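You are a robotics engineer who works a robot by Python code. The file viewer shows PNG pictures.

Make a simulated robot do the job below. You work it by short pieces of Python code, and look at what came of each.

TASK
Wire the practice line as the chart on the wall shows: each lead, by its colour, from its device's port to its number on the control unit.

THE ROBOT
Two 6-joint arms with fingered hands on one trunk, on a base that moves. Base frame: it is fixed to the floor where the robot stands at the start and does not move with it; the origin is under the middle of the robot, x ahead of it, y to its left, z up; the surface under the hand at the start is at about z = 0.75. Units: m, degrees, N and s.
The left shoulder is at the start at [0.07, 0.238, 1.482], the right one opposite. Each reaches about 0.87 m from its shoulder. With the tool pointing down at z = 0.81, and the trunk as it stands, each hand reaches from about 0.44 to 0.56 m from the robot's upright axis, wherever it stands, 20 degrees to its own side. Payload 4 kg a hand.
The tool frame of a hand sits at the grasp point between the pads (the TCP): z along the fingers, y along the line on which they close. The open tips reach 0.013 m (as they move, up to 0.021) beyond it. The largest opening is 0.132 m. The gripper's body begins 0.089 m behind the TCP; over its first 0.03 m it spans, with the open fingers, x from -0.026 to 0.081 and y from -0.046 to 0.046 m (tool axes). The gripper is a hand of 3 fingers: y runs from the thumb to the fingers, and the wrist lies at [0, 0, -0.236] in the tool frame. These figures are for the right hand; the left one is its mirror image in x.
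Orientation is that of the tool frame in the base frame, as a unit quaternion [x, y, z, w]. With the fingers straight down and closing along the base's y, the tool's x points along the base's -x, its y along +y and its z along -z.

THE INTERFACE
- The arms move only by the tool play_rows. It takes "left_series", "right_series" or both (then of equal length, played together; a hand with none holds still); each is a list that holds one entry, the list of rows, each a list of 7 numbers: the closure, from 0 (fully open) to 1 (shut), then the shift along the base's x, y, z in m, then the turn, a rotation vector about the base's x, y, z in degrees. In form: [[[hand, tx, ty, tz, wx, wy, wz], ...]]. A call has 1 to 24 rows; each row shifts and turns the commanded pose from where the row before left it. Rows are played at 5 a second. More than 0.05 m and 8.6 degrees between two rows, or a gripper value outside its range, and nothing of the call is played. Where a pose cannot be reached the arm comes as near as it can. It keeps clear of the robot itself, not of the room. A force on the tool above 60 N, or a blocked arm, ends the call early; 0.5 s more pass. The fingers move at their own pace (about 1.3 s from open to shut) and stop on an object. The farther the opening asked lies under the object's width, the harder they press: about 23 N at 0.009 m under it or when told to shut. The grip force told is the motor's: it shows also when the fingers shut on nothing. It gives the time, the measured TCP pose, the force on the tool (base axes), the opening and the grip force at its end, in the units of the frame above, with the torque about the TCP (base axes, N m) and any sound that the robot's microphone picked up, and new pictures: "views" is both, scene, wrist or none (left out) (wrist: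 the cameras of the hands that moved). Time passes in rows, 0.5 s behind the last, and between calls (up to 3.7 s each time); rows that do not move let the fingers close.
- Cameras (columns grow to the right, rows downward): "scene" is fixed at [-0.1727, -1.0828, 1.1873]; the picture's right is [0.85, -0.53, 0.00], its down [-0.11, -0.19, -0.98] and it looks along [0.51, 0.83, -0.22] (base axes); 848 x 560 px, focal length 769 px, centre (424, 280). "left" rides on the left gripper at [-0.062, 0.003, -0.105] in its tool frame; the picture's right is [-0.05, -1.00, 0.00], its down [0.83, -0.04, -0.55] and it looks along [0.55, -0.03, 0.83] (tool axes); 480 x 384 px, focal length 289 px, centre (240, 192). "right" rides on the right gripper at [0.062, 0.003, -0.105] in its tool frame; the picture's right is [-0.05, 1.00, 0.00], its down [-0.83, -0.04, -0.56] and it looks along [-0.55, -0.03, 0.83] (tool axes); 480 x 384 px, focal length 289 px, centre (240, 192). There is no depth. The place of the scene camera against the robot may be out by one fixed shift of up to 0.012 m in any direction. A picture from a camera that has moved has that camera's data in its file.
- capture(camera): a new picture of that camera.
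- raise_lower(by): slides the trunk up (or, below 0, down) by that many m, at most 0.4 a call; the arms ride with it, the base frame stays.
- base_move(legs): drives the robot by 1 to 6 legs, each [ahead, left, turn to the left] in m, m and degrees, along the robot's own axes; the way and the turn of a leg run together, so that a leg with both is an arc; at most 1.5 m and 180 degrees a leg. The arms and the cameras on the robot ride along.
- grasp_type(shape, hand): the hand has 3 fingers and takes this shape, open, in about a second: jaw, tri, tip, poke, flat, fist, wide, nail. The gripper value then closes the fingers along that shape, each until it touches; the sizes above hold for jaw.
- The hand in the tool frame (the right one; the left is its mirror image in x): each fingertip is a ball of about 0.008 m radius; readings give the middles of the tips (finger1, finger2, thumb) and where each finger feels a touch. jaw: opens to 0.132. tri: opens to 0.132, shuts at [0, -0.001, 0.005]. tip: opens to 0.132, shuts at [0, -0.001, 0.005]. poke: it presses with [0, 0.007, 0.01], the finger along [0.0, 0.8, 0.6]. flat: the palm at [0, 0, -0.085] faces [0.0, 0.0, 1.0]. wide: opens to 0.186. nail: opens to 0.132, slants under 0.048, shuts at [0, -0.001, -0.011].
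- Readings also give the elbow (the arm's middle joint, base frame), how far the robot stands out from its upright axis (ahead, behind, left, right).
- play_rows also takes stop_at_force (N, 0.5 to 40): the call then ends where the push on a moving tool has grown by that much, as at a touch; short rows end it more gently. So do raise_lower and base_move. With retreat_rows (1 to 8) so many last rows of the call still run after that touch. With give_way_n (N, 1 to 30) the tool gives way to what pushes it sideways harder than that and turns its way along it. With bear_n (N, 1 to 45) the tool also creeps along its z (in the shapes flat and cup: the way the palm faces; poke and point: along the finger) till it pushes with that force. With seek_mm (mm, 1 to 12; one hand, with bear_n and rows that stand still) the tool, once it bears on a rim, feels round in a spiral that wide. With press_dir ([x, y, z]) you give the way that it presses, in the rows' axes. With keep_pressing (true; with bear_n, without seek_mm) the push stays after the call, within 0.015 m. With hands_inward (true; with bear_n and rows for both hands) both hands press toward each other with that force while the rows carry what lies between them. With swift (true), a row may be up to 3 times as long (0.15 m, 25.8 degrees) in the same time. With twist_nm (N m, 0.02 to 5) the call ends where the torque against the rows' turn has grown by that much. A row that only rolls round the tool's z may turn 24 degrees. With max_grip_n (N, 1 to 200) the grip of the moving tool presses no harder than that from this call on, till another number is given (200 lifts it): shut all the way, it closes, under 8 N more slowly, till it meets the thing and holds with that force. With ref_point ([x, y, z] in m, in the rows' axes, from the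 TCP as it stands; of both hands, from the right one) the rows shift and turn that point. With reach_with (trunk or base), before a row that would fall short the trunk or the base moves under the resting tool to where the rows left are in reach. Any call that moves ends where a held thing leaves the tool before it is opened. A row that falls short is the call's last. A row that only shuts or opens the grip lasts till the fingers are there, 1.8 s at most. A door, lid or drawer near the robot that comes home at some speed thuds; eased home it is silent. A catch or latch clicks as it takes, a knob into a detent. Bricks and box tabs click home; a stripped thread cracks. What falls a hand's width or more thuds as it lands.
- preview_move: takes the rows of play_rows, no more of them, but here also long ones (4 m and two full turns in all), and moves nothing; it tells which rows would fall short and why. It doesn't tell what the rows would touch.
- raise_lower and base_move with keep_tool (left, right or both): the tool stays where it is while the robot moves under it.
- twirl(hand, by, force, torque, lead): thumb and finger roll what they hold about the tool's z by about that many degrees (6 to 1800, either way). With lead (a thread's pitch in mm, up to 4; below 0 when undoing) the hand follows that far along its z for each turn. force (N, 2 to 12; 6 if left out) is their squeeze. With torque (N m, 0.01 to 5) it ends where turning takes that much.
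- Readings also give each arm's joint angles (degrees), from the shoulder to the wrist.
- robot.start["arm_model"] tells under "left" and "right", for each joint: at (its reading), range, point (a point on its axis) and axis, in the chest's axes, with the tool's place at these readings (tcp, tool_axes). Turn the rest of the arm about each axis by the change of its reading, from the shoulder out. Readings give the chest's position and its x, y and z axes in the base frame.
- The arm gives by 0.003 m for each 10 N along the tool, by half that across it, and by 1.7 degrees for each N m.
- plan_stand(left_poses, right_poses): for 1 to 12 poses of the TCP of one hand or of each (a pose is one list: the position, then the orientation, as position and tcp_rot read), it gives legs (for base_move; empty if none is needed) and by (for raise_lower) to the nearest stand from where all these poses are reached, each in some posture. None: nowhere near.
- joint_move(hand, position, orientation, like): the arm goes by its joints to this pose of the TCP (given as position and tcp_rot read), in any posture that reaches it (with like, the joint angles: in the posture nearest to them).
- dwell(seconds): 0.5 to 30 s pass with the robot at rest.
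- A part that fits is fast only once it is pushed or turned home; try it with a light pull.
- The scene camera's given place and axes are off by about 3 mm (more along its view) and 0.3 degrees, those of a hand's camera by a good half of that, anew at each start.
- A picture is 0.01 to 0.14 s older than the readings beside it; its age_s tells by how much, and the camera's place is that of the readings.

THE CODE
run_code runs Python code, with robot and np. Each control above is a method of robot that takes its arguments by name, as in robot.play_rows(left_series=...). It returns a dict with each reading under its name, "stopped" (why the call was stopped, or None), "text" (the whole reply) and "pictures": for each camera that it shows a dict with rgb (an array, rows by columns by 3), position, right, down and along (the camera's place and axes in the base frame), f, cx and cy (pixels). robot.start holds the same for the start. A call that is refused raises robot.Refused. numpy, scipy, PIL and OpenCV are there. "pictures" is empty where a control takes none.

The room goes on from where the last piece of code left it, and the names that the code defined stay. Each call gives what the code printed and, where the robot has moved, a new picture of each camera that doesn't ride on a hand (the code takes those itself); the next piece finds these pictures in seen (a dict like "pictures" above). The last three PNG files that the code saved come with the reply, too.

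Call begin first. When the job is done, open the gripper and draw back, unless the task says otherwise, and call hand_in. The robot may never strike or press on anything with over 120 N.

Request:
begin()

```text
The code runs in /workdir/runs/start0.
time: 0.0
left_position: [0.5426, 0.3067, 1.0847]
left_tcp_rot: [0.0, 1.0, 0.001, -0.001]
left_ft_force: [0.3, 1.0, -0.2]
left_torque: [0.01, 0.04, 0.03]
left_gripper_width: 0.132
left_gripper_force: 0.1
left_shape: jaw
left_fingertips: [[-0.0117, 0.0737, 0.0048], [0.0122, 0.0741, 0.0059], [-0.0005, -0.0754, 0.0034]]
left_joint angles: [27.5, 10.9, 0.0, 87.7, 10.7, -115.1, 89.5]
left_elbow: [0.2406, 0.2984, 1.2141]
right_position: [0.6122, -0.1059, 1.062]
right_tcp_rot: [0.0, 1.0, 0.0, 0.0]
right_ft_force: [0.0, 0.7, -0.4]
right_torque: [-0.01, 0.0, -0.02]
right_gripper_width: 0.1323
right_gripper_force: 0.1
right_shape: jaw
right_fingertips: [[0.0123, 0.0743, 0.0046], [-0.0116, 0.0741, 0.0054], [0.0001, -0.0748, 0.0044]]
right_joint angles: [41.2, -14.9, 0.0, 59.3, -11.4, -101.2, -82.3]
right_elbow: [0.2972, -0.1539, 1.2642]
trunk travel left (down, up): [-0.927, 0.013]
robot x, y, heading: [-0.0015, -0.0002, -0.1]
stands out: [0.654, 0.235, 0.39, 0.304]
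chest position: [0.0044, 0.0011, 1.4805]
chest axes: [[1.0, 0.0, -0.0032], [0.0, 1.0, -0.0007], [0.0032, 0.0007, 1.0]]
at 0 s; pictures: scene
```

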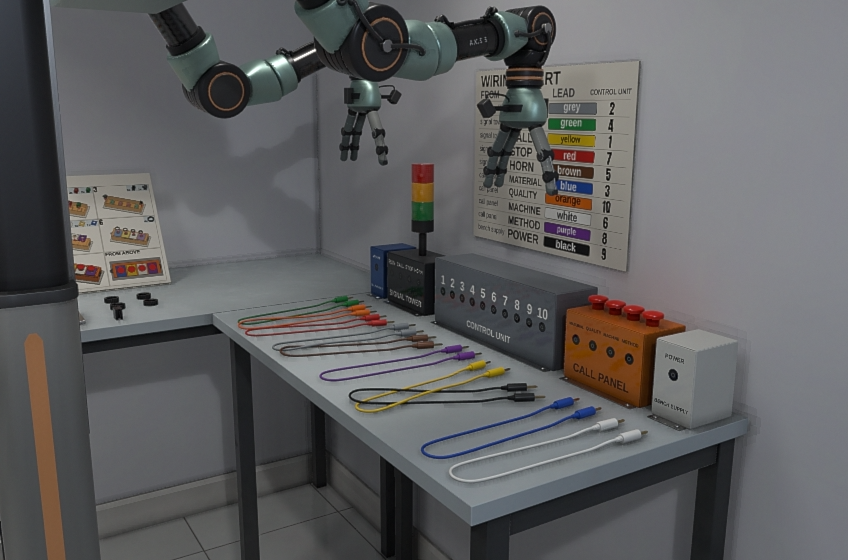

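```python
from PIL import Image
import json
def save(p,name,scale=1,crop=None):
    im=Image.fromarray(p['rgb'] if isinstance(p,dict) else p)
    if crop: im=im.crop(crop)
    if scale!=1: im=im.resize((int(im.width*scale),int(im.height*scale)),Image.LANCZOS)
    im.save(name)
print(robot.start.keys())
print(robot.start['arm_model'])
l=robot.capture(camera='left'); r=robot.capture(camera='right')
print(l['text'])
print({k:v for k,v in l['pictures']['left'].items() if k!='rgb'})
save(l['pictures']['left'],'l.png',2); save(r['pictures']['right'],'r.png',2)
save(robot.start['pictures']['scene'],'s.png',3,(440,40,680,290))
```

```text
dict_keys(['stopped', 'text', 'time', 'left_position', 'left_tcp_rot', 'left_ft_force', 'left_torque', 'left_gripper_width', 'left_gripper_force', 'left_shape', 'left_fingertips', 'left_joint angles', 'left_elbow', 'right_position', 'right_tcp_rot', 'right_ft_force', 'right_torque', 'right_gripper_width', 'right_gripper_force', 'right_shape', 'right_fingertips', 'right_joint angles', 'right_elbow', 'trunk travel left (down, up)', 'robot x, y, heading', 'stands out', 'chest position', 'chest axes', 'pictures', 'arm_model'])
{'left': {'at': [27.47, 10.91, 0.0, 87.67, 10.69, -115.06, 89.5], 'range': [[-66.0, 170.0], [-23.0, 147.0], [0.0, 0.0], [2.0, 144.0], [-164.0, 164.0], [-115.0, 115.0], [-172.0, 172.0]], 'point': [[0.0653, 0.1669, 0.0008], [0.0653, 0.2367, 0.0008], [0.1091, 0.255, -0.0828], [0.2379, 0.2975, -0.2641], [0.3417, 0.304, -0.2474], [0.5355, 0.3056, -0.1555], [0.5358, 0.3056, -0.2105]], 'axis': [[0.0, -1.0, -0.0007], [0.8858, -0.0003, 0.4641], [0.0, 0.0, 0.0], [0.0878, -0.9818, -0.1683], [-0.9036, -0.0074, -0.4283], [0.0086, -1.0, -0.0007], [-0.0053, -0.0008, 1.0]], 'slides': [False, False, False, False, False, False, False], 'tcp':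 [0.5367, 0.3057, -0.3919], 'tool_axes': [[-1.0, 0.0002, -0.0053], [0.0002, 1.0, 0.0008], [0.0053, 0.0008, -1.0]]}, 'right': {'at': [41.18, -14.93, 0.0, 59.35, -11.41, -101.18, -82.27], 'range': [[-66.0, 170.0], [-23.0, 147.0], [0.0, 0.0], [2.0, 144.0], [-164.0, 164.0], [-115.0, 115.0], [-172.0, 172.0]], 'point': [[0.0653, -0.1688, 0.0005], [0.0653, -0.2386, 0.0005], [0.1267, -0.2138, -0.0692], [0.2924, -0.1559, -0.2121], [0.3955, -0.136, -0.2208], [0.6038, -0.1078, -0.1782], [0.6041, -0.1078, -0.2332]], 'axis': [[0.0, -1.0, -0.0007], [-0.7506, 0.0004, -0.6608], [0.0, 0.0, 0.0], [0.1703, -0.9661, -0.1941], [0.9712, 0.1313, 0.1988], [0.134, -0.991, -0.0003], [0.005, 0.0009, -1.0]], 'slides': [False, False, False, False, False, False, False], 'tcp': [0.605, -0.1076, -0.4145], 'tool_axes': [[-1.0, 0.0005, -0.005], [0.0005, 1.0, 0.0009], [0.005, 0.0009, -1.0]]}}
taken
{'position': array([0.6062, 0.31  , 1.1888]), 'right': array([ 0.0516, -0.9987,  0.0013]), 'down': array([-0.8301, -0.0422,  0.556 ]), 'along': array([-0.5553, -0.0298, -0.8312]), 'f': 289.0, 'cx': 240.0, 'cy': 192.0, 'age_s': 0.029}
at 0 s; pictures: l.png, r.png, s.png
```

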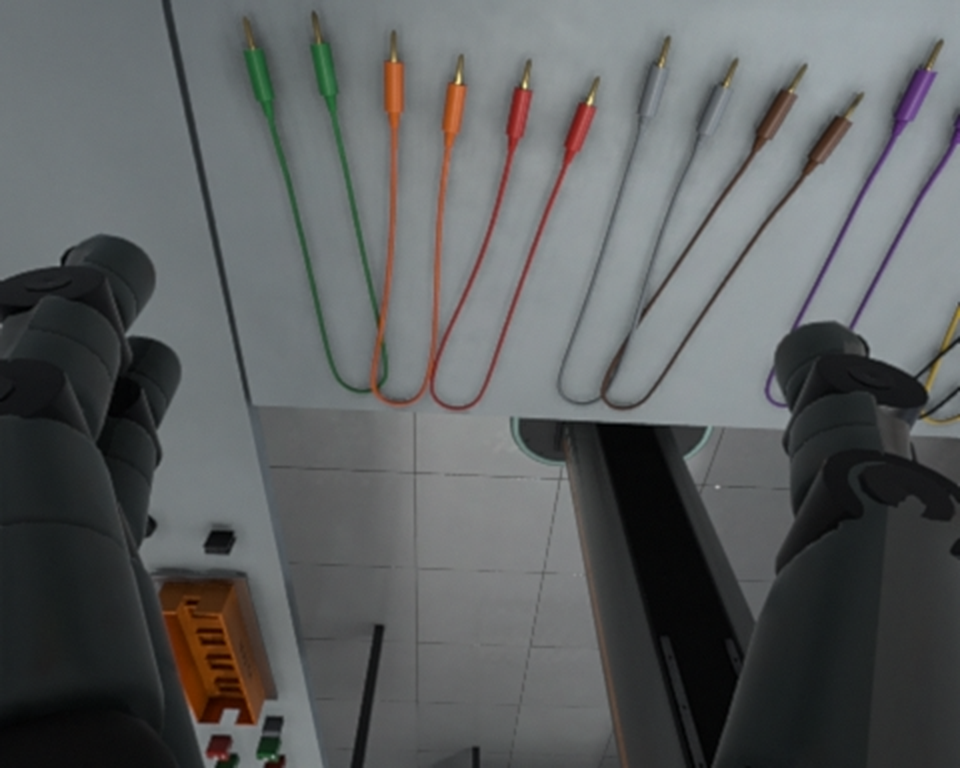

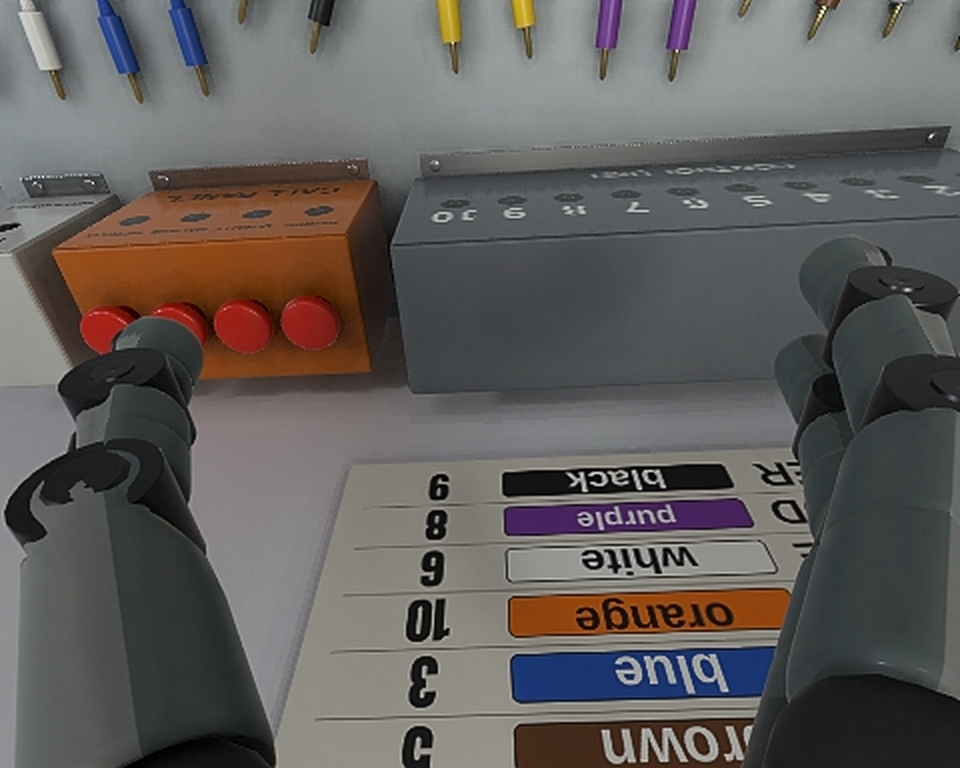

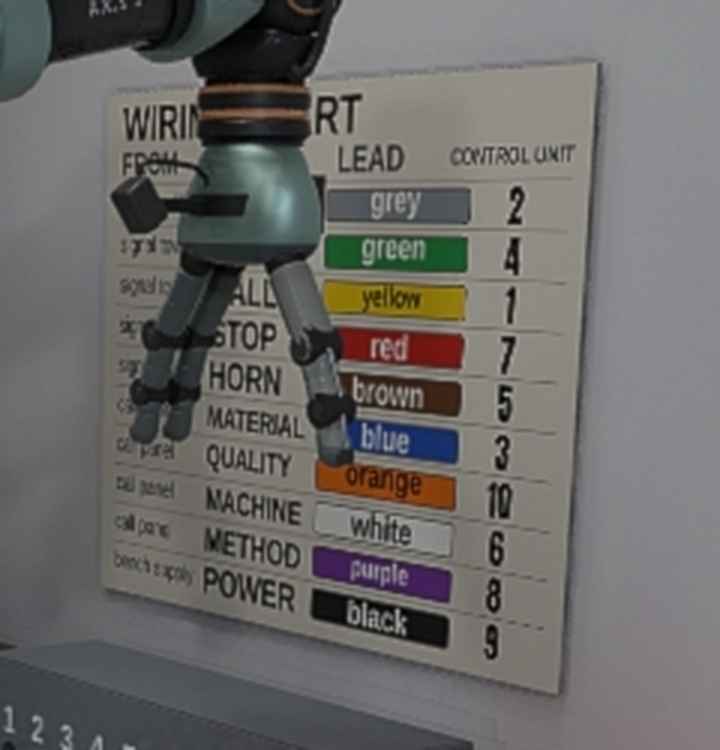

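```python
from scipy.spatial.transform import Rotation as Rot
import cv2
np.set_printoptions(precision=4,suppress=True,linewidth=160)
def ray(p,u,v):
    d=p['along']+p['right']*(u-p['cx'])/p['f']+p['down']*(v-p['cy'])/p['f']
    return np.array(p['position']),d/np.linalg.norm(d)
def onz(p,u,v,z):
    o,d=ray(p,u,v); return o+d*(z-o[2])/d[2]
def onx(p,u,v,x):
    o,d=ray(p,u,v); return o+d*(x-o[0])/d[0]
def proj(p,X):
    d=np.array(X)-p['position']; z=d@p['along']
    return np.array([p['cx']+p['f']*(d@p['right'])/z,p['cy']+p['f']*(d@p['down'])/z])
def tri(obs):
    A=np.zeros((3,3));b=np.zeros(3)
    for p,u,v in obs:
        o,d=ray(p,u,v);M=np.eye(3)-np.outer(d,d);A+=M;b+=M@o
    X=np.linalg.solve(A,b)
    return X,[np.round(proj(p,X)-[u,v],1) for p,u,v in obs]
S0=robot.start['pictures']['scene']; L0=l['pictures']['left']; R0=r['pictures']['right']
for n,(u,v) in dict(tabFR=(471,507),tabBR=(750,417),tabFL=(213,314),ctrlL=(434,324),ctrlR=(556,371),callL=(563,376),callR=(640,408),sup=(651,418),supR=(692,430),towL=(385,302),towR=(420,316),blue=(371,294),white1=(635,435),green=(340,298)).items():
    print(n,onz(S0,u,v,0.75))
print(tri([(S0,542,327),(R0,455/2,203/2)]))
print(tri([(S0,629,358),(R0,135/2,220/2)]))
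print(tri([(S0,578,339),(R0,318/2,210/2)]))
for u,v in [(247,18),(254,50),(264,100),(394,33),(394,60),(394,113)]: print(onz(L0,u/2,v/2,0.756))
save(S0,'s.png',3,(350,220,760,440))
```

```text
tabFR [ 0.2853 -0.4411  0.75  ]
tabBR [ 0.7774 -0.4425  0.75  ]
tabFL [0.285 0.531 0.75 ]
ctrlL [0.6509 0.2122 0.75  ]
ctrlR [ 0.6714 -0.1427  0.75  ]
callL [ 0.6647 -0.1679  0.75  ]
callR [ 0.6677 -0.3346  0.75  ]
sup [ 0.6525 -0.3697  0.75  ]
supR [ 0.6684 -0.4293  0.75  ]
towL [0.6538 0.4275 0.75  ]
towR [0.6589 0.2809 0.75  ]
blue [0.6628 0.5136 0.75  ]
white1 [ 0.5884 -0.3996  0.75  ]
green [0.5821 0.5166 0.75  ]
(array([ 0.6506, -0.1245,  0.8261]), [array([-1. ,  0.3]), array([-0.8,  1.3])])
(array([ 0.652 , -0.3182,  0.8249]), [array([-1.8,  1. ]), array([-1.2,  2.2])])
(array([ 0.6524, -0.2074,  0.8253]), [array([-2.2,  0.8]), array([-1.5,  2.8])])
[0.5877 0.4561 0.756 ]
[0.5702 0.4545 0.756 ]
[0.5409 0.4526 0.756 ]
[0.5844 0.3635 0.756 ]
[0.5692 0.3639 0.756 ]
[0.5373 0.3649 0.756 ]
at 0 s; pictures: s.png
```

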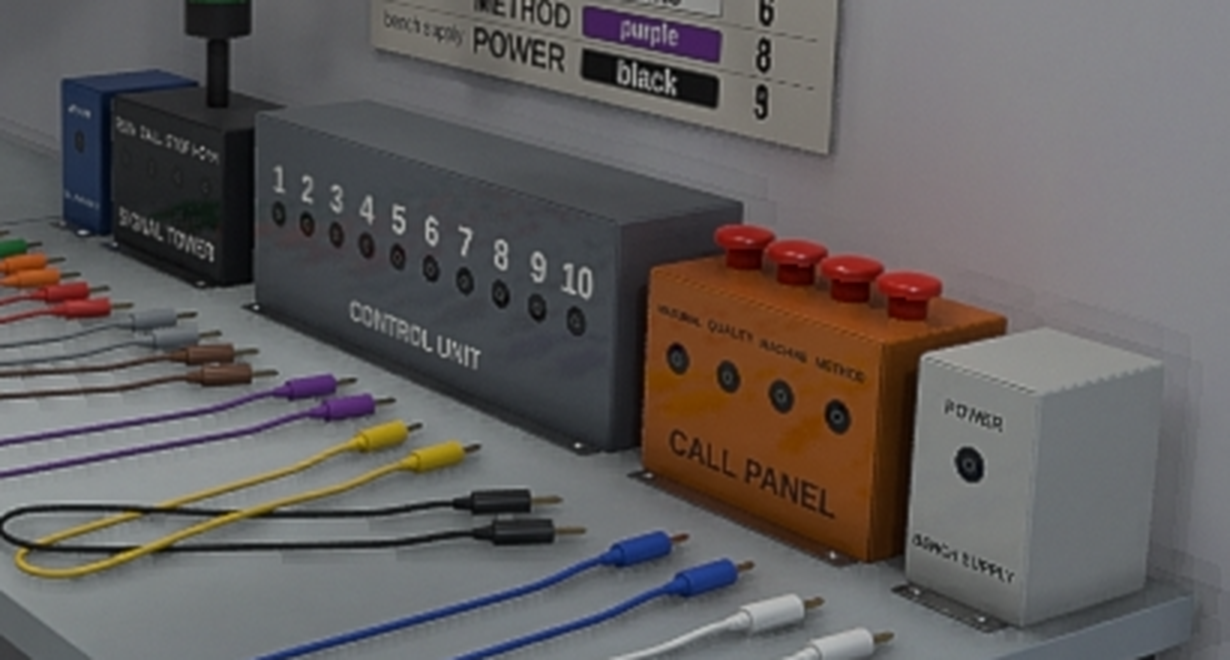

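```python
ST={'r':robot.start}
def upd(r):
    ST['r']=r; return r
def pose(h):
    r=ST['r']; return np.array(r[h+'_position']),Rot.from_quat(r[h+'_tcp_rot'])
DOWN=Rot.from_quat([0,1,0,0])
def ori(h,tilt=0,yaw=0,roll=0):
    # tilt>0: fingers lean toward +x ; camera always on the robot side
    b=DOWN if h=='right' else Rot.from_euler('z',180,degrees=True)*DOWN
    return Rot.from_euler('z',yaw,degrees=True)*Rot.from_euler('x',roll,degrees=True)*Rot.from_euler('y',-tilt,degrees=True)*b
G={'left':0.0,'right':0.0}
def mkrows(h,p=None,R=None,g=None,step=0.04,astep=7,n=None,frm=None):
    p0,R0=frm if frm is not None else pose(h)
    dp=np.zeros(3) if p is None else np.array(p)-p0
    rv=np.zeros(3) if R is None else (R*R0.inv()).as_rotvec(degrees=True)
    if n is None: n=int(max(1,np.ceil(np.linalg.norm(dp)/step),np.ceil(np.linalg.norm(rv)/astep)))
    gg=G[h] if g is None else g
    return [[float(gg),*map(float,dp/n),*map(float,rv/n)] for i in range(n)]
def play(h,rows,**kw):
    r=None
    for i in range(0,len(rows),24):
        r=upd(robot.play_rows(**{h+'_series':[rows[i:i+24]]},**kw))
        G[h]=rows[min(i+23,len(rows)-1)][0]
        if r['stopped']: print('STOPPED',r['stopped']); break
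    return r
def go(h,p=None,R=None,g=None,step=0.04,astep=7,**kw):
    r=play(h,mkrows(h,p,R,g,step,astep),**kw)
    p1,R1=pose(h)
    e=0 if p is None else np.linalg.norm(p1-p); a=0 if R is None else np.degrees((R*R1.inv()).magnitude())
    if e>0.003 or a>1.5: print('OFF',h,p1,round(e,4),round(a,1))
    return r
def show(h):
    r=ST['r']; print(h,'p',np.array(r[h+'_position']),'F',r[h+'_ft_force'],'T',r[h+'_torque'],'w',r[h+'_gripper_width'],'gf',r[h+'_gripper_force'],'J',r[h+'_joint angles'])
def cap(c):
    return robot.capture(camera=c)['pictures'][c]
def prev(h,p=None,R=None):
    print(robot.preview_move(**{h+'_series':[mkrows(h,p,R,step=0.1,astep=15)]})['text'])
prev('right',[0.47,-0.1,1.06],ori('right',45))
prev('left',[0.47,0.35,1.0],None)
```

```text
right hand would fall short: row 1, 2, 3, 4 (row 1: the arm would meet the robot's body; short by 0.03 m and 10.0 degrees; no clear posture reaches the last pose from here; it does with the base 0.141 m ahead and 0.141 to the left; it does with the tool turned by [21.0, 0.0, 21.0] degrees about the base axes; with reach_with the robot looks for a place from which the rows are in reach)
right fingertips at the last pose, as now bent (base frame): [[0.463, -0.027, 1.05], [0.48, -0.027, 1.067], [0.471, -0.176, 1.059]]
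every row is in reach
left fingertips at the last pose, as now bent (base frame): [[0.482, 0.424, 0.996], [0.458, 0.424, 0.996], [0.47, 0.275, 0.997]]
at 0 s; pictures: scene
```

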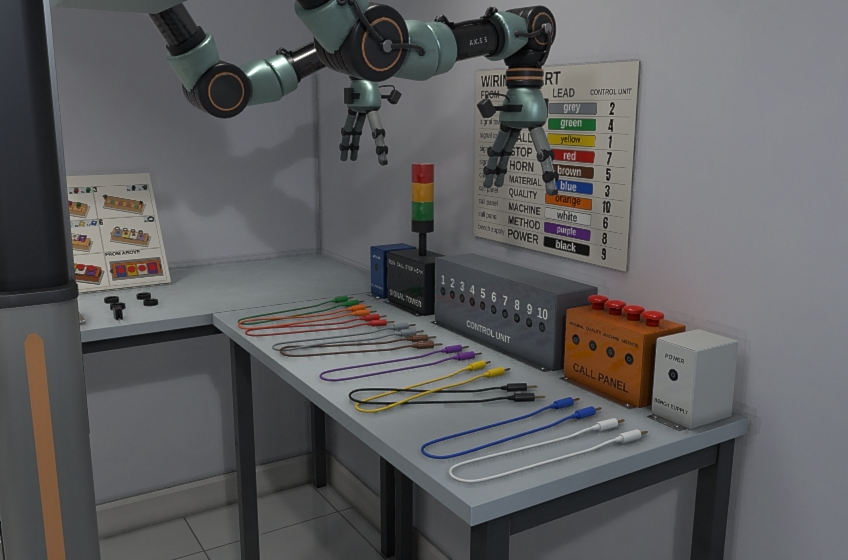

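```python
from scipy.optimize import least_squares
AM=robot.start['arm_model']
def fk(h,q):
    m=AM[h]; R=np.eye(3); t=np.zeros(3); pts=[]
    for i in range(7):
        ax=np.array(m['axis'][i]); pt=np.array(m['point'][i]); pts.append(R@pt+t)
        if np.linalg.norm(ax)<0.5: continue
        Ri=Rot.from_rotvec(ax/np.linalg.norm(ax)*np.radians(q[i]-m['at'][i])).as_matrix()
        t=R@(pt-Ri@pt)+t; R=R@Ri
    return R@np.array(m['tcp'])+t, R@np.array(m['tool_axes']).T, pts
def ik(h,p,R,chest,q0=None):
    m=AM[h]; idx=[0,1,3,4,5,6]
    lo=np.array([m['range'][i][0] for i in idx]);hi=np.array([m['range'][i][1] for i in idx])
    if q0 is None: q0=[30,10,0,70,0,-90,-90]
    def f(x):
        q=np.zeros(7);q[idx]=x; P,RR,_=fk(h,q)
        return np.r_[(P+chest-p)*1000,(Rot.from_matrix(RR)*R.inv()).as_rotvec(degrees=True)*3]
    s=least_squares(f,np.clip(np.array(q0,float)[idx],lo+1e-3,hi-1e-3),bounds=(lo,hi))
    q=np.zeros(7);q[idx]=s.x
    return q,np.linalg.norm(s.fun),fk(h,q)[2][3]+chest
for cz in [1.48,1.38,1.28]:
  for tilt in [0,25,45]:
    print('chest',cz,'tilt',tilt)
    for p in [(0.55,-0.4,0.76),(0.55,-0.1,0.76),(0.55,0.1,0.76),(0.64,-0.39,0.825),(0.64,-0.1,0.825),(0.64,0.15,0.825),(0.5,-0.1,0.95)]:
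        q,e,el=ik('right',np.array(p),ori('right',tilt),np.array([0.004,0,cz]))
        print('  ',p,np.round(q),round(e,1),np.round(el,2))
```

```text
chest 1.48 tilt 0
   (0.55, -0.4, 0.76) [  37.   13.    0.   11.   13.  -40. -106.] 46.7 [ 0.28 -0.31  1.25]
   (0.55, -0.1, 0.76) [ 37. -11.   0.  11. -11. -40. -76.] 43.0 [ 0.28 -0.18  1.25]
   (0.55, 0.1, 0.76) [ 35. -23.   0.  10. -17. -33. -66.] 94.3 [ 0.26 -0.11  1.26]
   (0.64, -0.39, 0.825) [  45.   12.    0.   11.    9.  -44. -103.] 60.6 [ 0.31 -0.3   1.28]
   (0.64, -0.1, 0.825) [ 45. -11.   0.  11.  -9. -44. -78.] 58.7 [ 0.31 -0.18  1.28]
   (0.64, 0.15, 0.825) [ 43. -23.   0.  10.  -5. -33. -74.] 128.6 [ 0.29 -0.11  1.29]
   (0.5, -0.1, 0.95) [ 17. -19.   0.  75. -18. -93. -85.] 0.0 [ 0.19 -0.13  1.2 ]
chest 1.48 tilt 25
   (0.55, -0.4, 0.76) [  31.   14.    0.   11.   39.  -20. -129.] 13.9 [ 0.26 -0.32  1.23]
   (0.55, -0.1, 0.76) [ 31. -12.   0.  11. -35. -20. -55.] 9.1 [ 0.26 -0.17  1.23]
   (0.55, 0.1, 0.76) [ 30. -23.   0.  10. -41. -16. -48.] 73.1 [ 0.25 -0.11  1.24]
   (0.64, -0.39, 0.825) [  40.   13.    0.   11.   25.  -26. -116.] 21.2 [ 0.29 -0.31  1.26]
   (0.64, -0.1, 0.825) [ 40. -12.   0.  11. -23. -26. -66.] 18.7 [ 0.3  -0.17  1.26]
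   (0.64, 0.15, 0.825) [ 39. -23.   0.   9. -14. -17. -73.] 106.5 [ 0.28 -0.11  1.27]
   (0.5, -0.1, 0.95) [ -3. -23.   0.  94. -21. -67. -92.] 6.2 [ 0.09 -0.11  1.18]
chest 1.48 tilt 45
   (0.55, -0.4, 0.76) [  19.   14.    0.   22.   88.  -11. -172.] 20.3 [ 0.2  -0.32  1.2 ]
   (0.55, -0.1, 0.76) [  24.  -12.    0.   11. -130.  -14.   37.] 11.2 [ 0.23 -0.17  1.21]
   (0.55, 0.1, 0.76) [  26.  -23.    0.   10.   61.   11. -157.] 74.1 [ 0.22 -0.11  1.23]
   (0.64, -0.39, 0.825) [  33.   13.    0.   12.   85.  -12. -172.] 12.1 [ 0.27 -0.31  1.24]
   (0.64, -0.1, 0.825) [ 34. -12.   0.  11. -89. -11.  -3.] 9.3 [ 0.27 -0.17  1.24]
   (0.64, 0.15, 0.825) [  35.  -23.    0.    8.   78.    4. -172.] 102.7 [ 0.27 -0.11  1.26]
   (0.5, -0.1, 0.95) [-14. -23.   0.  96. -16. -37. -97.] 9.4 [ 0.03 -0.11  1.19]
chest 1.38 tilt 0
   (0.55, -0.4, 0.76) [  40.   15.    0.   21.   13.  -63. -106.] 0.0 [ 0.29 -0.32  1.16]
   (0.55, -0.1, 0.76) [ 36. -13.   0.  29. -11. -67. -78.] 0.0 [ 0.28 -0.17  1.15]
   (0.55, 0.1, 0.76) [ 45. -23.   0.   8.  -6. -47. -71.] 57.5 [ 0.3  -0.11  1.19]
   (0.64, -0.39, 0.825) [  54.   13.    0.   11.    8.  -61. -104.] 21.0 [ 0.34 -0.31  1.22]
   (0.64, -0.1, 0.825) [ 54. -12.   0.  11.  -8. -61. -77.] 19.2 [ 0.34 -0.17  1.22]
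   (0.64, 0.15, 0.825) [ 52. -23.   0.   8.   4. -46. -75.] 97.9 [ 0.32 -0.11  1.23]
   (0.5, -0.1, 0.95) [  19.  -23.    0.   90.  -23. -109.  -90.] 0.8 [ 0.19 -0.11  1.11]
chest 1.38 tilt 25
   (0.55, -0.4, 0.76) [  12.   19.    0.   60.   24.  -49. -102.] 0.0 [ 0.16 -0.34  1.09]
   (0.55, -0.1, 0.76) [ 11. -16.   0.  63. -21. -50. -80.] 0.0 [ 0.16 -0.15  1.08]
   (0.55, 0.1, 0.76) [ 43. -23.   0.   2. -17. -23. -66.] 56.7 [ 0.29 -0.11  1.19]
   (0.64, -0.39, 0.825) [  28.   16.    0.   50.   20.  -55. -102.] 0.0 [ 0.24 -0.33  1.12]
   (0.64, -0.1, 0.825) [ 27. -15.   0.  52. -18. -56. -79.] 0.0 [ 0.24 -0.16  1.12]
   (0.64, 0.15, 0.825) [ 49. -23.   0.   6.   0. -28. -81.] 83.6 [ 0.31 -0.11  1.21]
   (0.5, -0.1, 0.95) [  2. -23.   0. 109. -15. -87. -98.] 26.2 [ 0.11 -0.11  1.09]
chest 1.38 tilt 45
   (0.55, -0.4, 0.76) [   2.   19.    0.   63.   38.  -23. -113.] 0.0 [ 0.11 -0.34  1.08]
   (0.55, -0.1, 0.76) [  1. -17.   0.  65. -32. -23. -72.] 0.0 [ 0.11 -0.15  1.07]
   (0.55, 0.1, 0.76) [  32.  -23.    0.    2. -150.  -14.   55.] 59.1 [ 0.25 -0.11  1.15]
   (0.64, -0.39, 0.825) [  15.   18.    0.   60.   29.  -32. -106.] 0.0 [ 0.18 -0.34  1.09]
   (0.64, -0.1, 0.825) [ 14. -16.   0.  62. -26. -33. -76.] 0.0 [ 0.18 -0.15  1.09]
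   (0.64, 0.15, 0.825) [ 44. -23.   0.   4. -11.  -3. -79.] 83.8 [ 0.3  -0.11  1.19]
   (0.5, -0.1, 0.95) [ -14.  -23.    0.  115.   -4.  -57. -107.] 33.2 [ 0.03 -0.11  1.09]
chest 1.28 tilt 0
   (0.55, -0.4, 0.76) [ 28.  19.   0.  60.  16. -90. -99.] 0.0 [ 0.24 -0.34  1.03]
   (0.55, -0.1, 0.76) [ 27. -16.   0.  62. -14. -91. -83.] 0.0 [ 0.24 -0.15  1.02]
   (0.55, 0.1, 0.76) [ 58. -23.   0.   2.   3. -61. -72.] 55.3 [ 0.34 -0.11  1.15]
   (0.64, -0.39, 0.825) [  53.   14.    0.   30.    8.  -85. -103.] 0.0 [ 0.34 -0.32  1.12]
   (0.64, -0.1, 0.825) [ 52. -13.   0.  33.  -8. -86. -79.] 0.0 [ 0.33 -0.16  1.11]
   (0.64, 0.15, 0.825) [ 63. -23.   0.   7.  10. -60. -74.] 85.5 [ 0.35 -0.11  1.17]
   (0.5, -0.1, 0.95) [  21.  -23.    0.  102.  -20. -115.  -93.] 39.0 [ 0.2  -0.11  1.02]
chest 1.28 tilt 25
   (0.55, -0.4, 0.76) [  7.  25.   0.  83.  26. -66. -93.] 0.0 [ 0.14 -0.37  1.  ]
   (0.55, -0.1, 0.76) [  7. -22.   0.  85. -22. -68. -88.] 0.0 [ 0.13 -0.12  0.99]
   (0.55, 0.1, 0.76) [ 30. -23.   0.  46.  -2. -62. -85.] 89.1 [ 0.24 -0.11  1.04]
   (0.64, -0.39, 0.825) [ 25.  20.   0.  72.  21. -74. -96.] 0.0 [ 0.23 -0.35  1.02]
   (0.64, -0.1, 0.825) [ 25. -18.   0.  73. -19. -74. -85.] 0.0 [ 0.23 -0.14  1.02]
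   (0.64, 0.15, 0.825) [ 63. -23.   0.   2.   9. -44. -82.] 89.5 [ 0.35 -0.11  1.17]
   (0.5, -0.1, 0.95) [  11.  -23.    0.  117.  -14. -107.  -98.] 38.0 [ 0.16 -0.11  1.  ]
chest 1.28 tilt 45
   (0.55, -0.4, 0.76) [ -5.  27.   0.  88.  28. -38. -91.] 0.0 [ 0.07 -0.38  0.99]
   (0.55, -0.1, 0.76) [ -6. -23.   0.  90. -23. -40. -90.] 0.8 [ 0.07 -0.11  0.98]
   (0.55, 0.1, 0.76) [   7.  -23.    0.   64.   16.  -30. -119.] 99.3 [ 0.13 -0.11  0.99]
   (0.64, -0.39, 0.825) [ 11.  23.   0.  82.  25. -49. -94.] 0.0 [ 0.16 -0.36  1.  ]
   (0.64, -0.1, 0.825) [ 11. -21.   0.  83. -23. -50. -87.] 0.0 [ 0.16 -0.12  0.99]
   (0.64, 0.15, 0.825) [ 57. -23.   0.   2.  12. -22. -95.] 106.7 [ 0.33 -0.11  1.14]
   (0.5, -0.1, 0.95) [  -6.  -23.    0.  128.   -2.  -80. -107.] 48.5 [ 0.07 -0.11  0.98]
at 0 s; pictures: none, as the robot has not moved
```

```python
go('right',[0.56,-0.28,1.06])
prev('right',[0.52,-0.28,1.03],ori('right',45,20))
go('right',[0.52,-0.28,1.03],ori('right',45,20))
show('right')
R1=cap('right'); save(R1,'r.png',2)
S1=cap('scene'); save(S1,'s.png',3,(440,40,680,290))
```

```text
every row is in reach
right fingertips at the last pose, as now bent (base frame): [[0.49, -0.214, 1.018], [0.506, -0.209, 1.035], [0.548, -0.352, 1.027]]
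right p [ 0.5188 -0.2823  1.0287] F [0.2, 0.2, -0.9] T [0.03, -0.02, 0.0] w 0.1323 gf 0.0 J [-10.7, 24.3, 0.0, 108.8, 35.2, -52.5, -105.4]
at 4 s; pictures: scene, r.png, s.png
```

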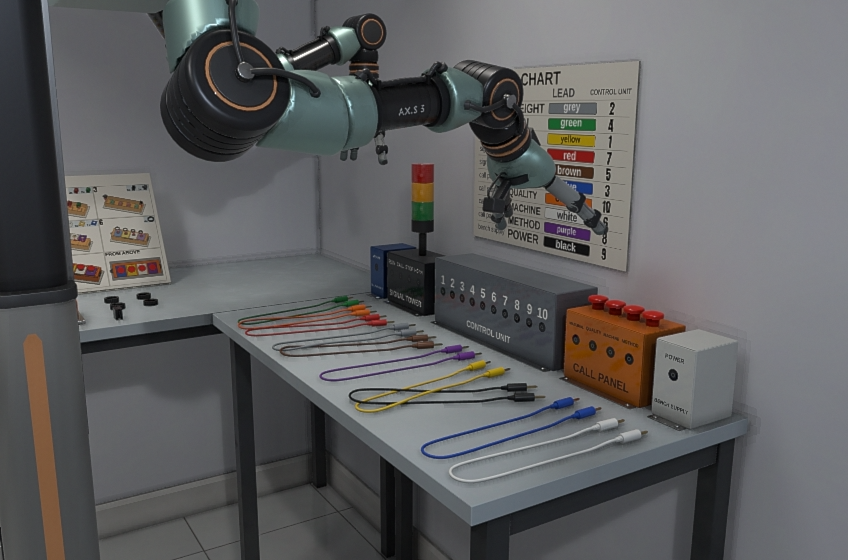

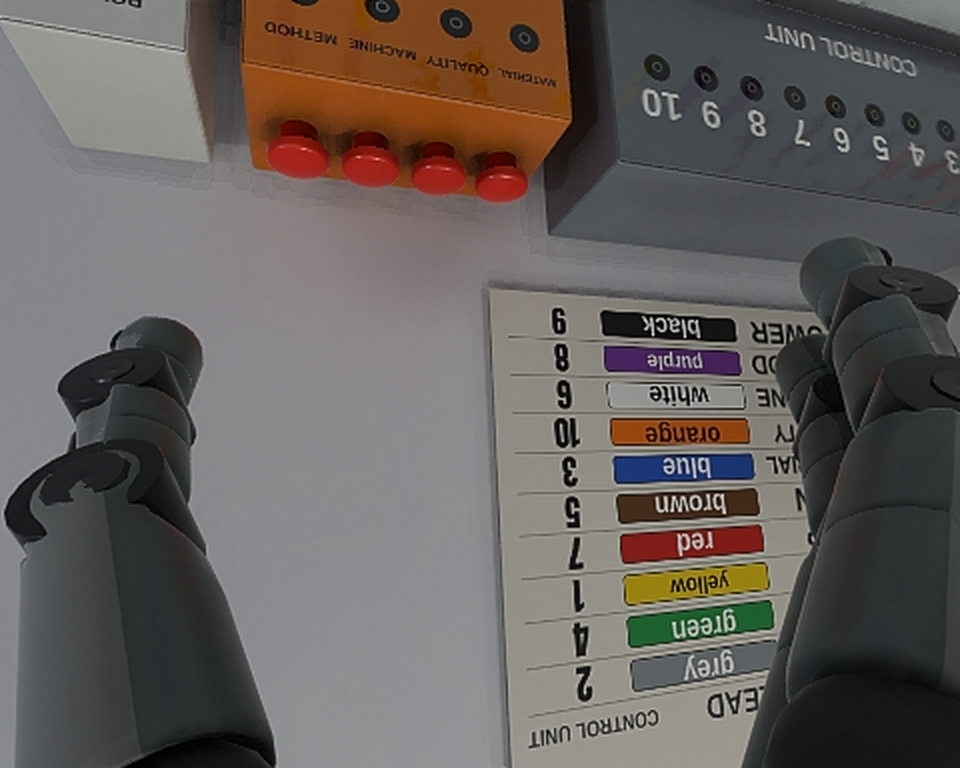

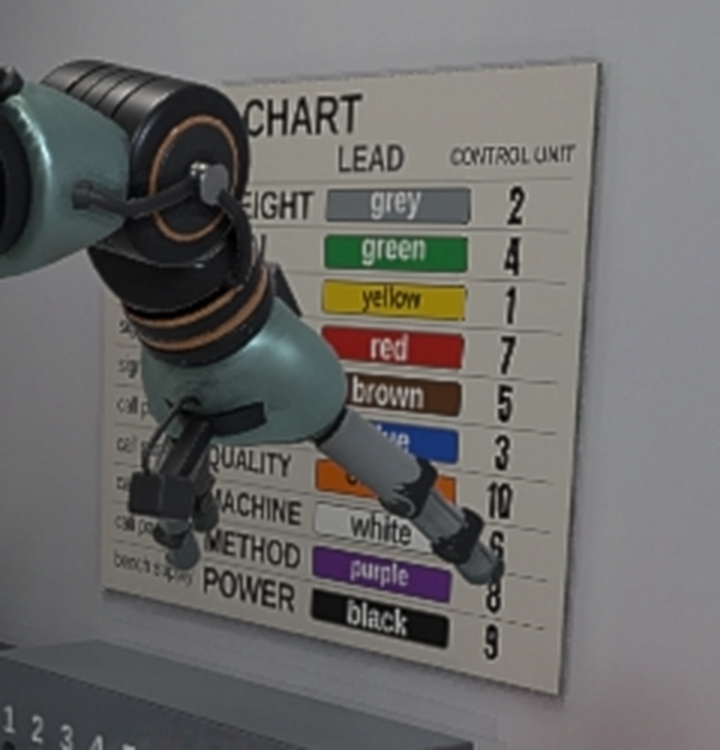

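```python
def saveR(p,name,scale=2,crop=None):
    save(np.ascontiguousarray(p['rgb'][::-1,::-1]),name,scale,crop)
go('right',[0.52,-0.22,1.06],ori('right',50,42))
show('right')
R2=cap('right'); saveR(R2,'r.png',2.5)
r=upd(robot.grasp_type(shape='nail',hand='right')); print(r['right_fingertips'],r['right_gripper_width'])
for g in [0.5,0.7,0.8,0.85,0.9,1.0]:
    r=play('right',[[g,0,0,0,0,0,0]]); print(g,r['right_fingertips'],r['right_gripper_width'],r['right_gripper_force'])
    if g==0.8: saveR(cap('right'),'r2.png',2); save(cap('scene'),'s.png',3,(420,60,680,290))
print(r['text'])
```

```text
right p [ 0.5205 -0.219   1.0609] F [0.4, -1.0, -1.1] T [0.02, -0.01, 0.03] w 0.1323 gf 0.0 J [-6.2, 24.0, 0.0, 107.6, 55.0, -59.1, -131.4]
[[0.0123, 0.0743, 0.0046], [-0.0116, 0.0741, 0.0054], [0.0001, -0.0748, 0.0044]] 0.1323
0.5 [[0.0115, 0.0405, 0.0011], [-0.0118, 0.0397, 0.0013], [-0.0004, -0.0416, 0.001]] 0.0661 0.0
0.7 [[0.011, 0.0262, -0.011], [-0.0113, 0.0276, -0.011], [0.0001, -0.0274, -0.0121]] 0.0384 0.1
0.8 [[0.0129, 0.02, -0.0118], [-0.0117, 0.0199, -0.0123], [-0.0001, -0.0205, -0.013]] 0.0251 0.0
0.85 [[0.012, 0.0185, -0.011], [-0.0129, 0.0179, -0.012], [-0.0001, -0.0188, -0.0117]] 0.0211 0.1
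0.9 [[0.0123, 0.0151, -0.0099], [-0.0118, 0.0149, -0.0098], [-0.0003, -0.0161, -0.0117]] 0.0131 0.0
1.0 [[0.0119, 0.0028, -0.0123], [-0.0119, 0.0031, -0.0116], [-0.0003, -0.0068, -0.0135]] 0.0 23.2
time: 14.1
left_position: [0.5439, 0.3062, 1.0848]
left_tcp_rot: [0.0, 1.0, 0.001, -0.001]
left_ft_force: [-0.4, 0.4, 1.1]
left_mean force: [0.01, 0.01, -0.06]
left_torque: [0.01, -0.01, 0.0]
left_gripper_width: 0.132
left_gripper_force: 0.1
left_shape: jaw
left_fingertips: [[-0.0117, 0.0737, 0.0048], [0.0122, 0.0741, 0.0059], [-0.0005, -0.0754, 0.0034]]
left_joint angles: [27.7, 10.9, 0.0, 87.3, 10.7, -115.0, 89.4]
left_elbow: [0.2416, 0.2965, 1.216]
right_position: [0.521, -0.2188, 1.0605]
right_tcp_rot: [-0.325, 0.845, 0.15, 0.397]
right_ft_force: [-0.1, 0.7, -1.0]
right_mean force: [-0.01, -0.06, 0.04]
right_torque: [0.0, -0.03, 0.02]
right_gripper_width: 0.0
right_gripper_force: 23.2
right_shape: nail
right_fingertips: [[0.0119, 0.0028, -0.0123], [-0.0119, 0.0031, -0.0116], [-0.0003, -0.0068, -0.0135]]
right_joint angles: [-6.1, 23.9, 0.0, 107.4, 54.8, -59.1, -131.3]
right_elbow: [0.0687, -0.3654, 1.1865]
right joints allow a turn about the tool's z of: [300.0, -40.0]
trunk travel left (down, up): [-0.927, 0.013]
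robot x, y, heading: [-0.0015, -0.0002, -0.1]
stands out: [0.631, 0.235, 0.39, 0.433]
chest position: [0.004, -0.0004, 1.4807]
chest axes: [[1.0, 0.0, -0.0022], [0.0, 1.0, 0.0002], [0.0022, -0.0002, 1.0]]
at 14 s; pictures: scene, r.png, r2.png, s.png
```

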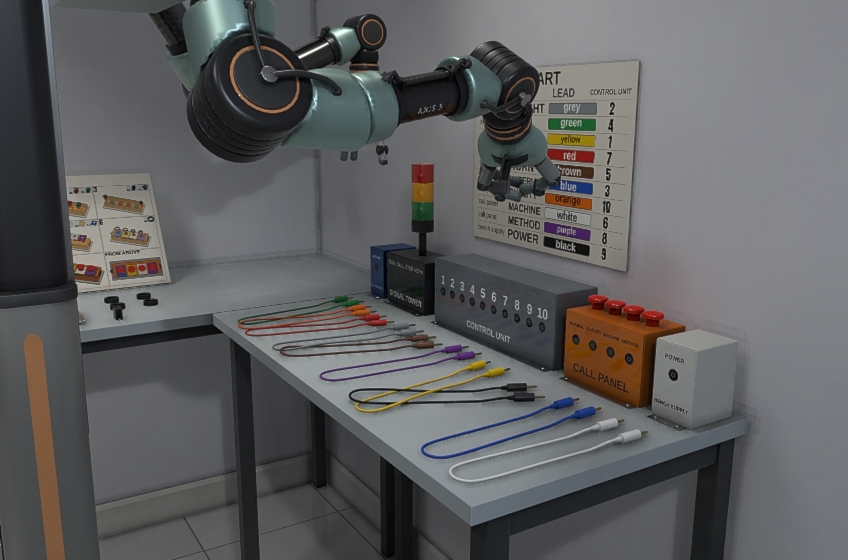

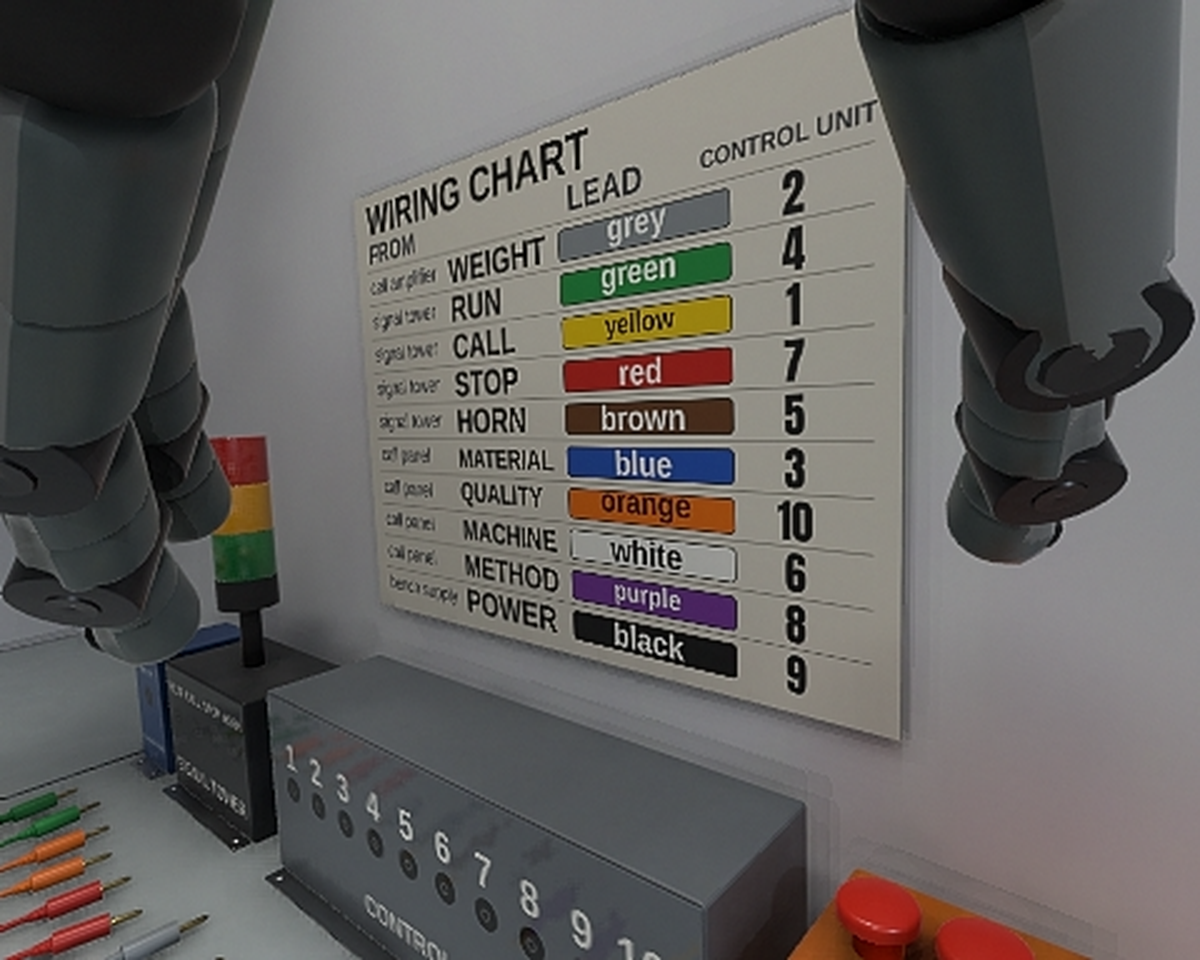

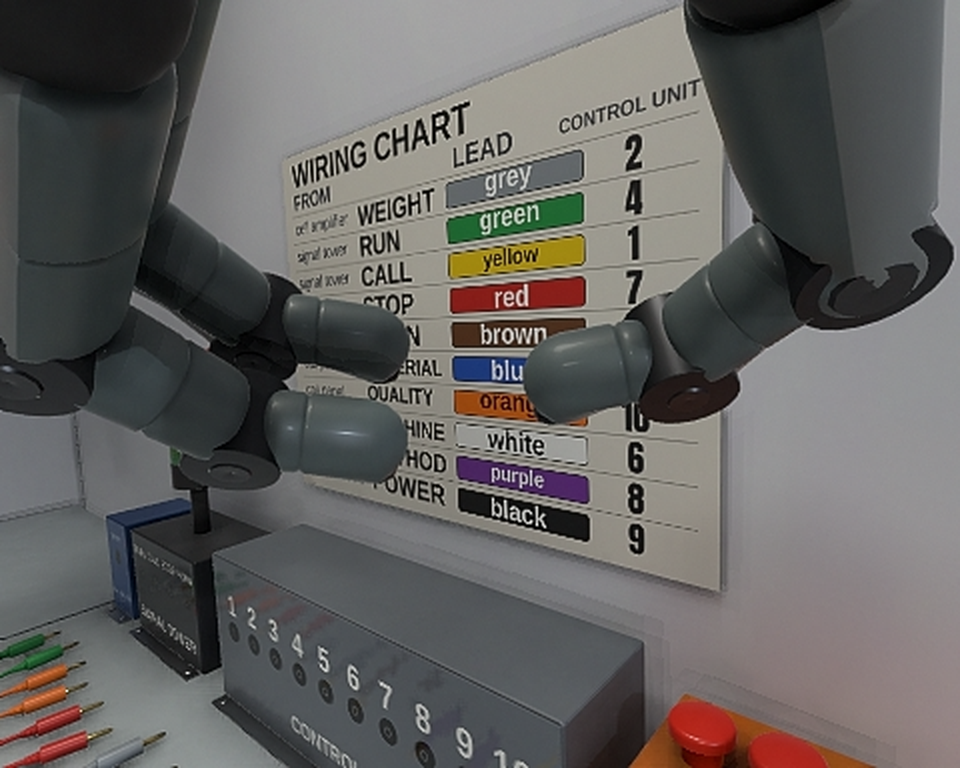

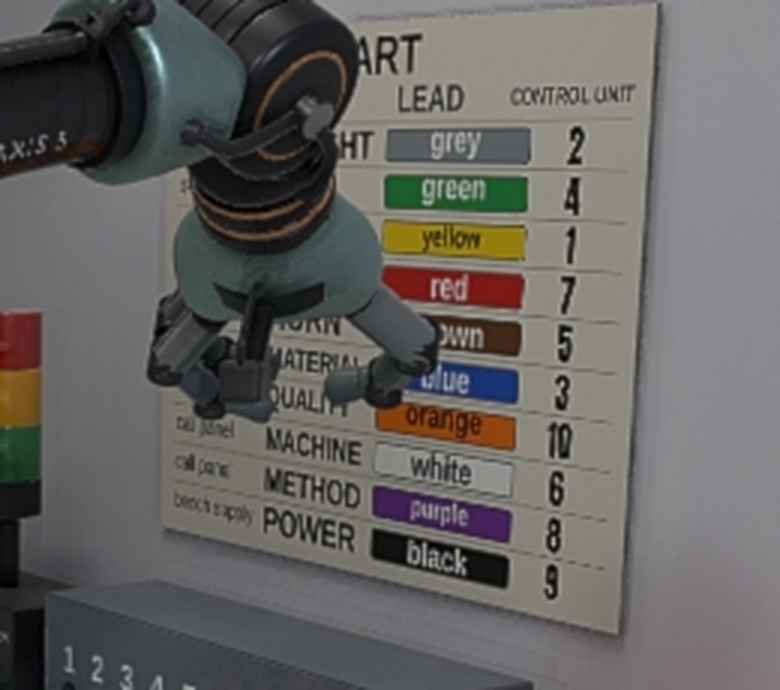

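```python
go('right',[0.50,-0.30,1.02],ori('right',0,-30),g=0.5)
ims=[];ims2=[]
for sh in ['nail','tip','tri','jaw']:
    r=upd(robot.grasp_type(shape=sh,hand='right'))
    for g in [0.8,0.91]:
        r=play('right',[[g,0,0,0,0,0,0]]); print(sh,g,r['right_fingertips'],r['right_gripper_width'],r['right_gripper_force'])
    ims.append(cap('right')['rgb'][::-1,::-1]); s=cap('scene'); u,v=proj(s,pose('right')[0]).astype(int); ims2.append(s['rgb'][v-110:v+30,u-70:u+70])
save(np.vstack([np.hstack(ims[:2]),np.hstack(ims[2:])]),'r.png',1.3)
save(np.hstack(ims2),'s.png',2.5)
```

```text
nail 0.8 [[0.0122, 0.0215, -0.0092], [-0.0118, 0.0215, -0.011], [0.0005, -0.024, -0.0119]] 0.0279 0.0
nail 0.91 [[0.0121, 0.0123, -0.0115], [-0.0124, 0.0121, -0.0116], [-0.0001, -0.014, -0.0132]] 0.0122 0.0
tip 0.8 [[0.0119, 0.0178, 0.0039], [-0.0121, 0.0172, 0.0048], [-0.0006, -0.0199, 0.0034]] 0.0251 0.1
tip 0.91 [[0.0119, 0.0133, 0.0054], [-0.0118, 0.0135, 0.0043], [-0.0005, -0.0144, 0.0041]] 0.013 0.0
tri 0.8 [[0.0117, 0.0189, 0.0045], [-0.012, 0.0189, 0.0043], [0.0001, -0.0224, 0.0049]] 0.0257 0.1
tri 0.91 [[0.0128, 0.0089, 0.0029], [-0.0119, 0.0095, 0.0035], [0.0, -0.0085, 0.0002]] 0.0116 0.0
jaw 0.8 [[0.0123, 0.0188, 0.0041], [-0.0125, 0.0187, 0.0047], [-0.0002, -0.0214, 0.0027]] 0.0251 0.1
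jaw 0.91 [[0.0122, 0.0106, 0.0039], [-0.0117, 0.0104, 0.0041], [0.0004, -0.0106, 0.0026]] 0.0132 0.0
at 36 s; pictures: scene, r.png, s.png
```

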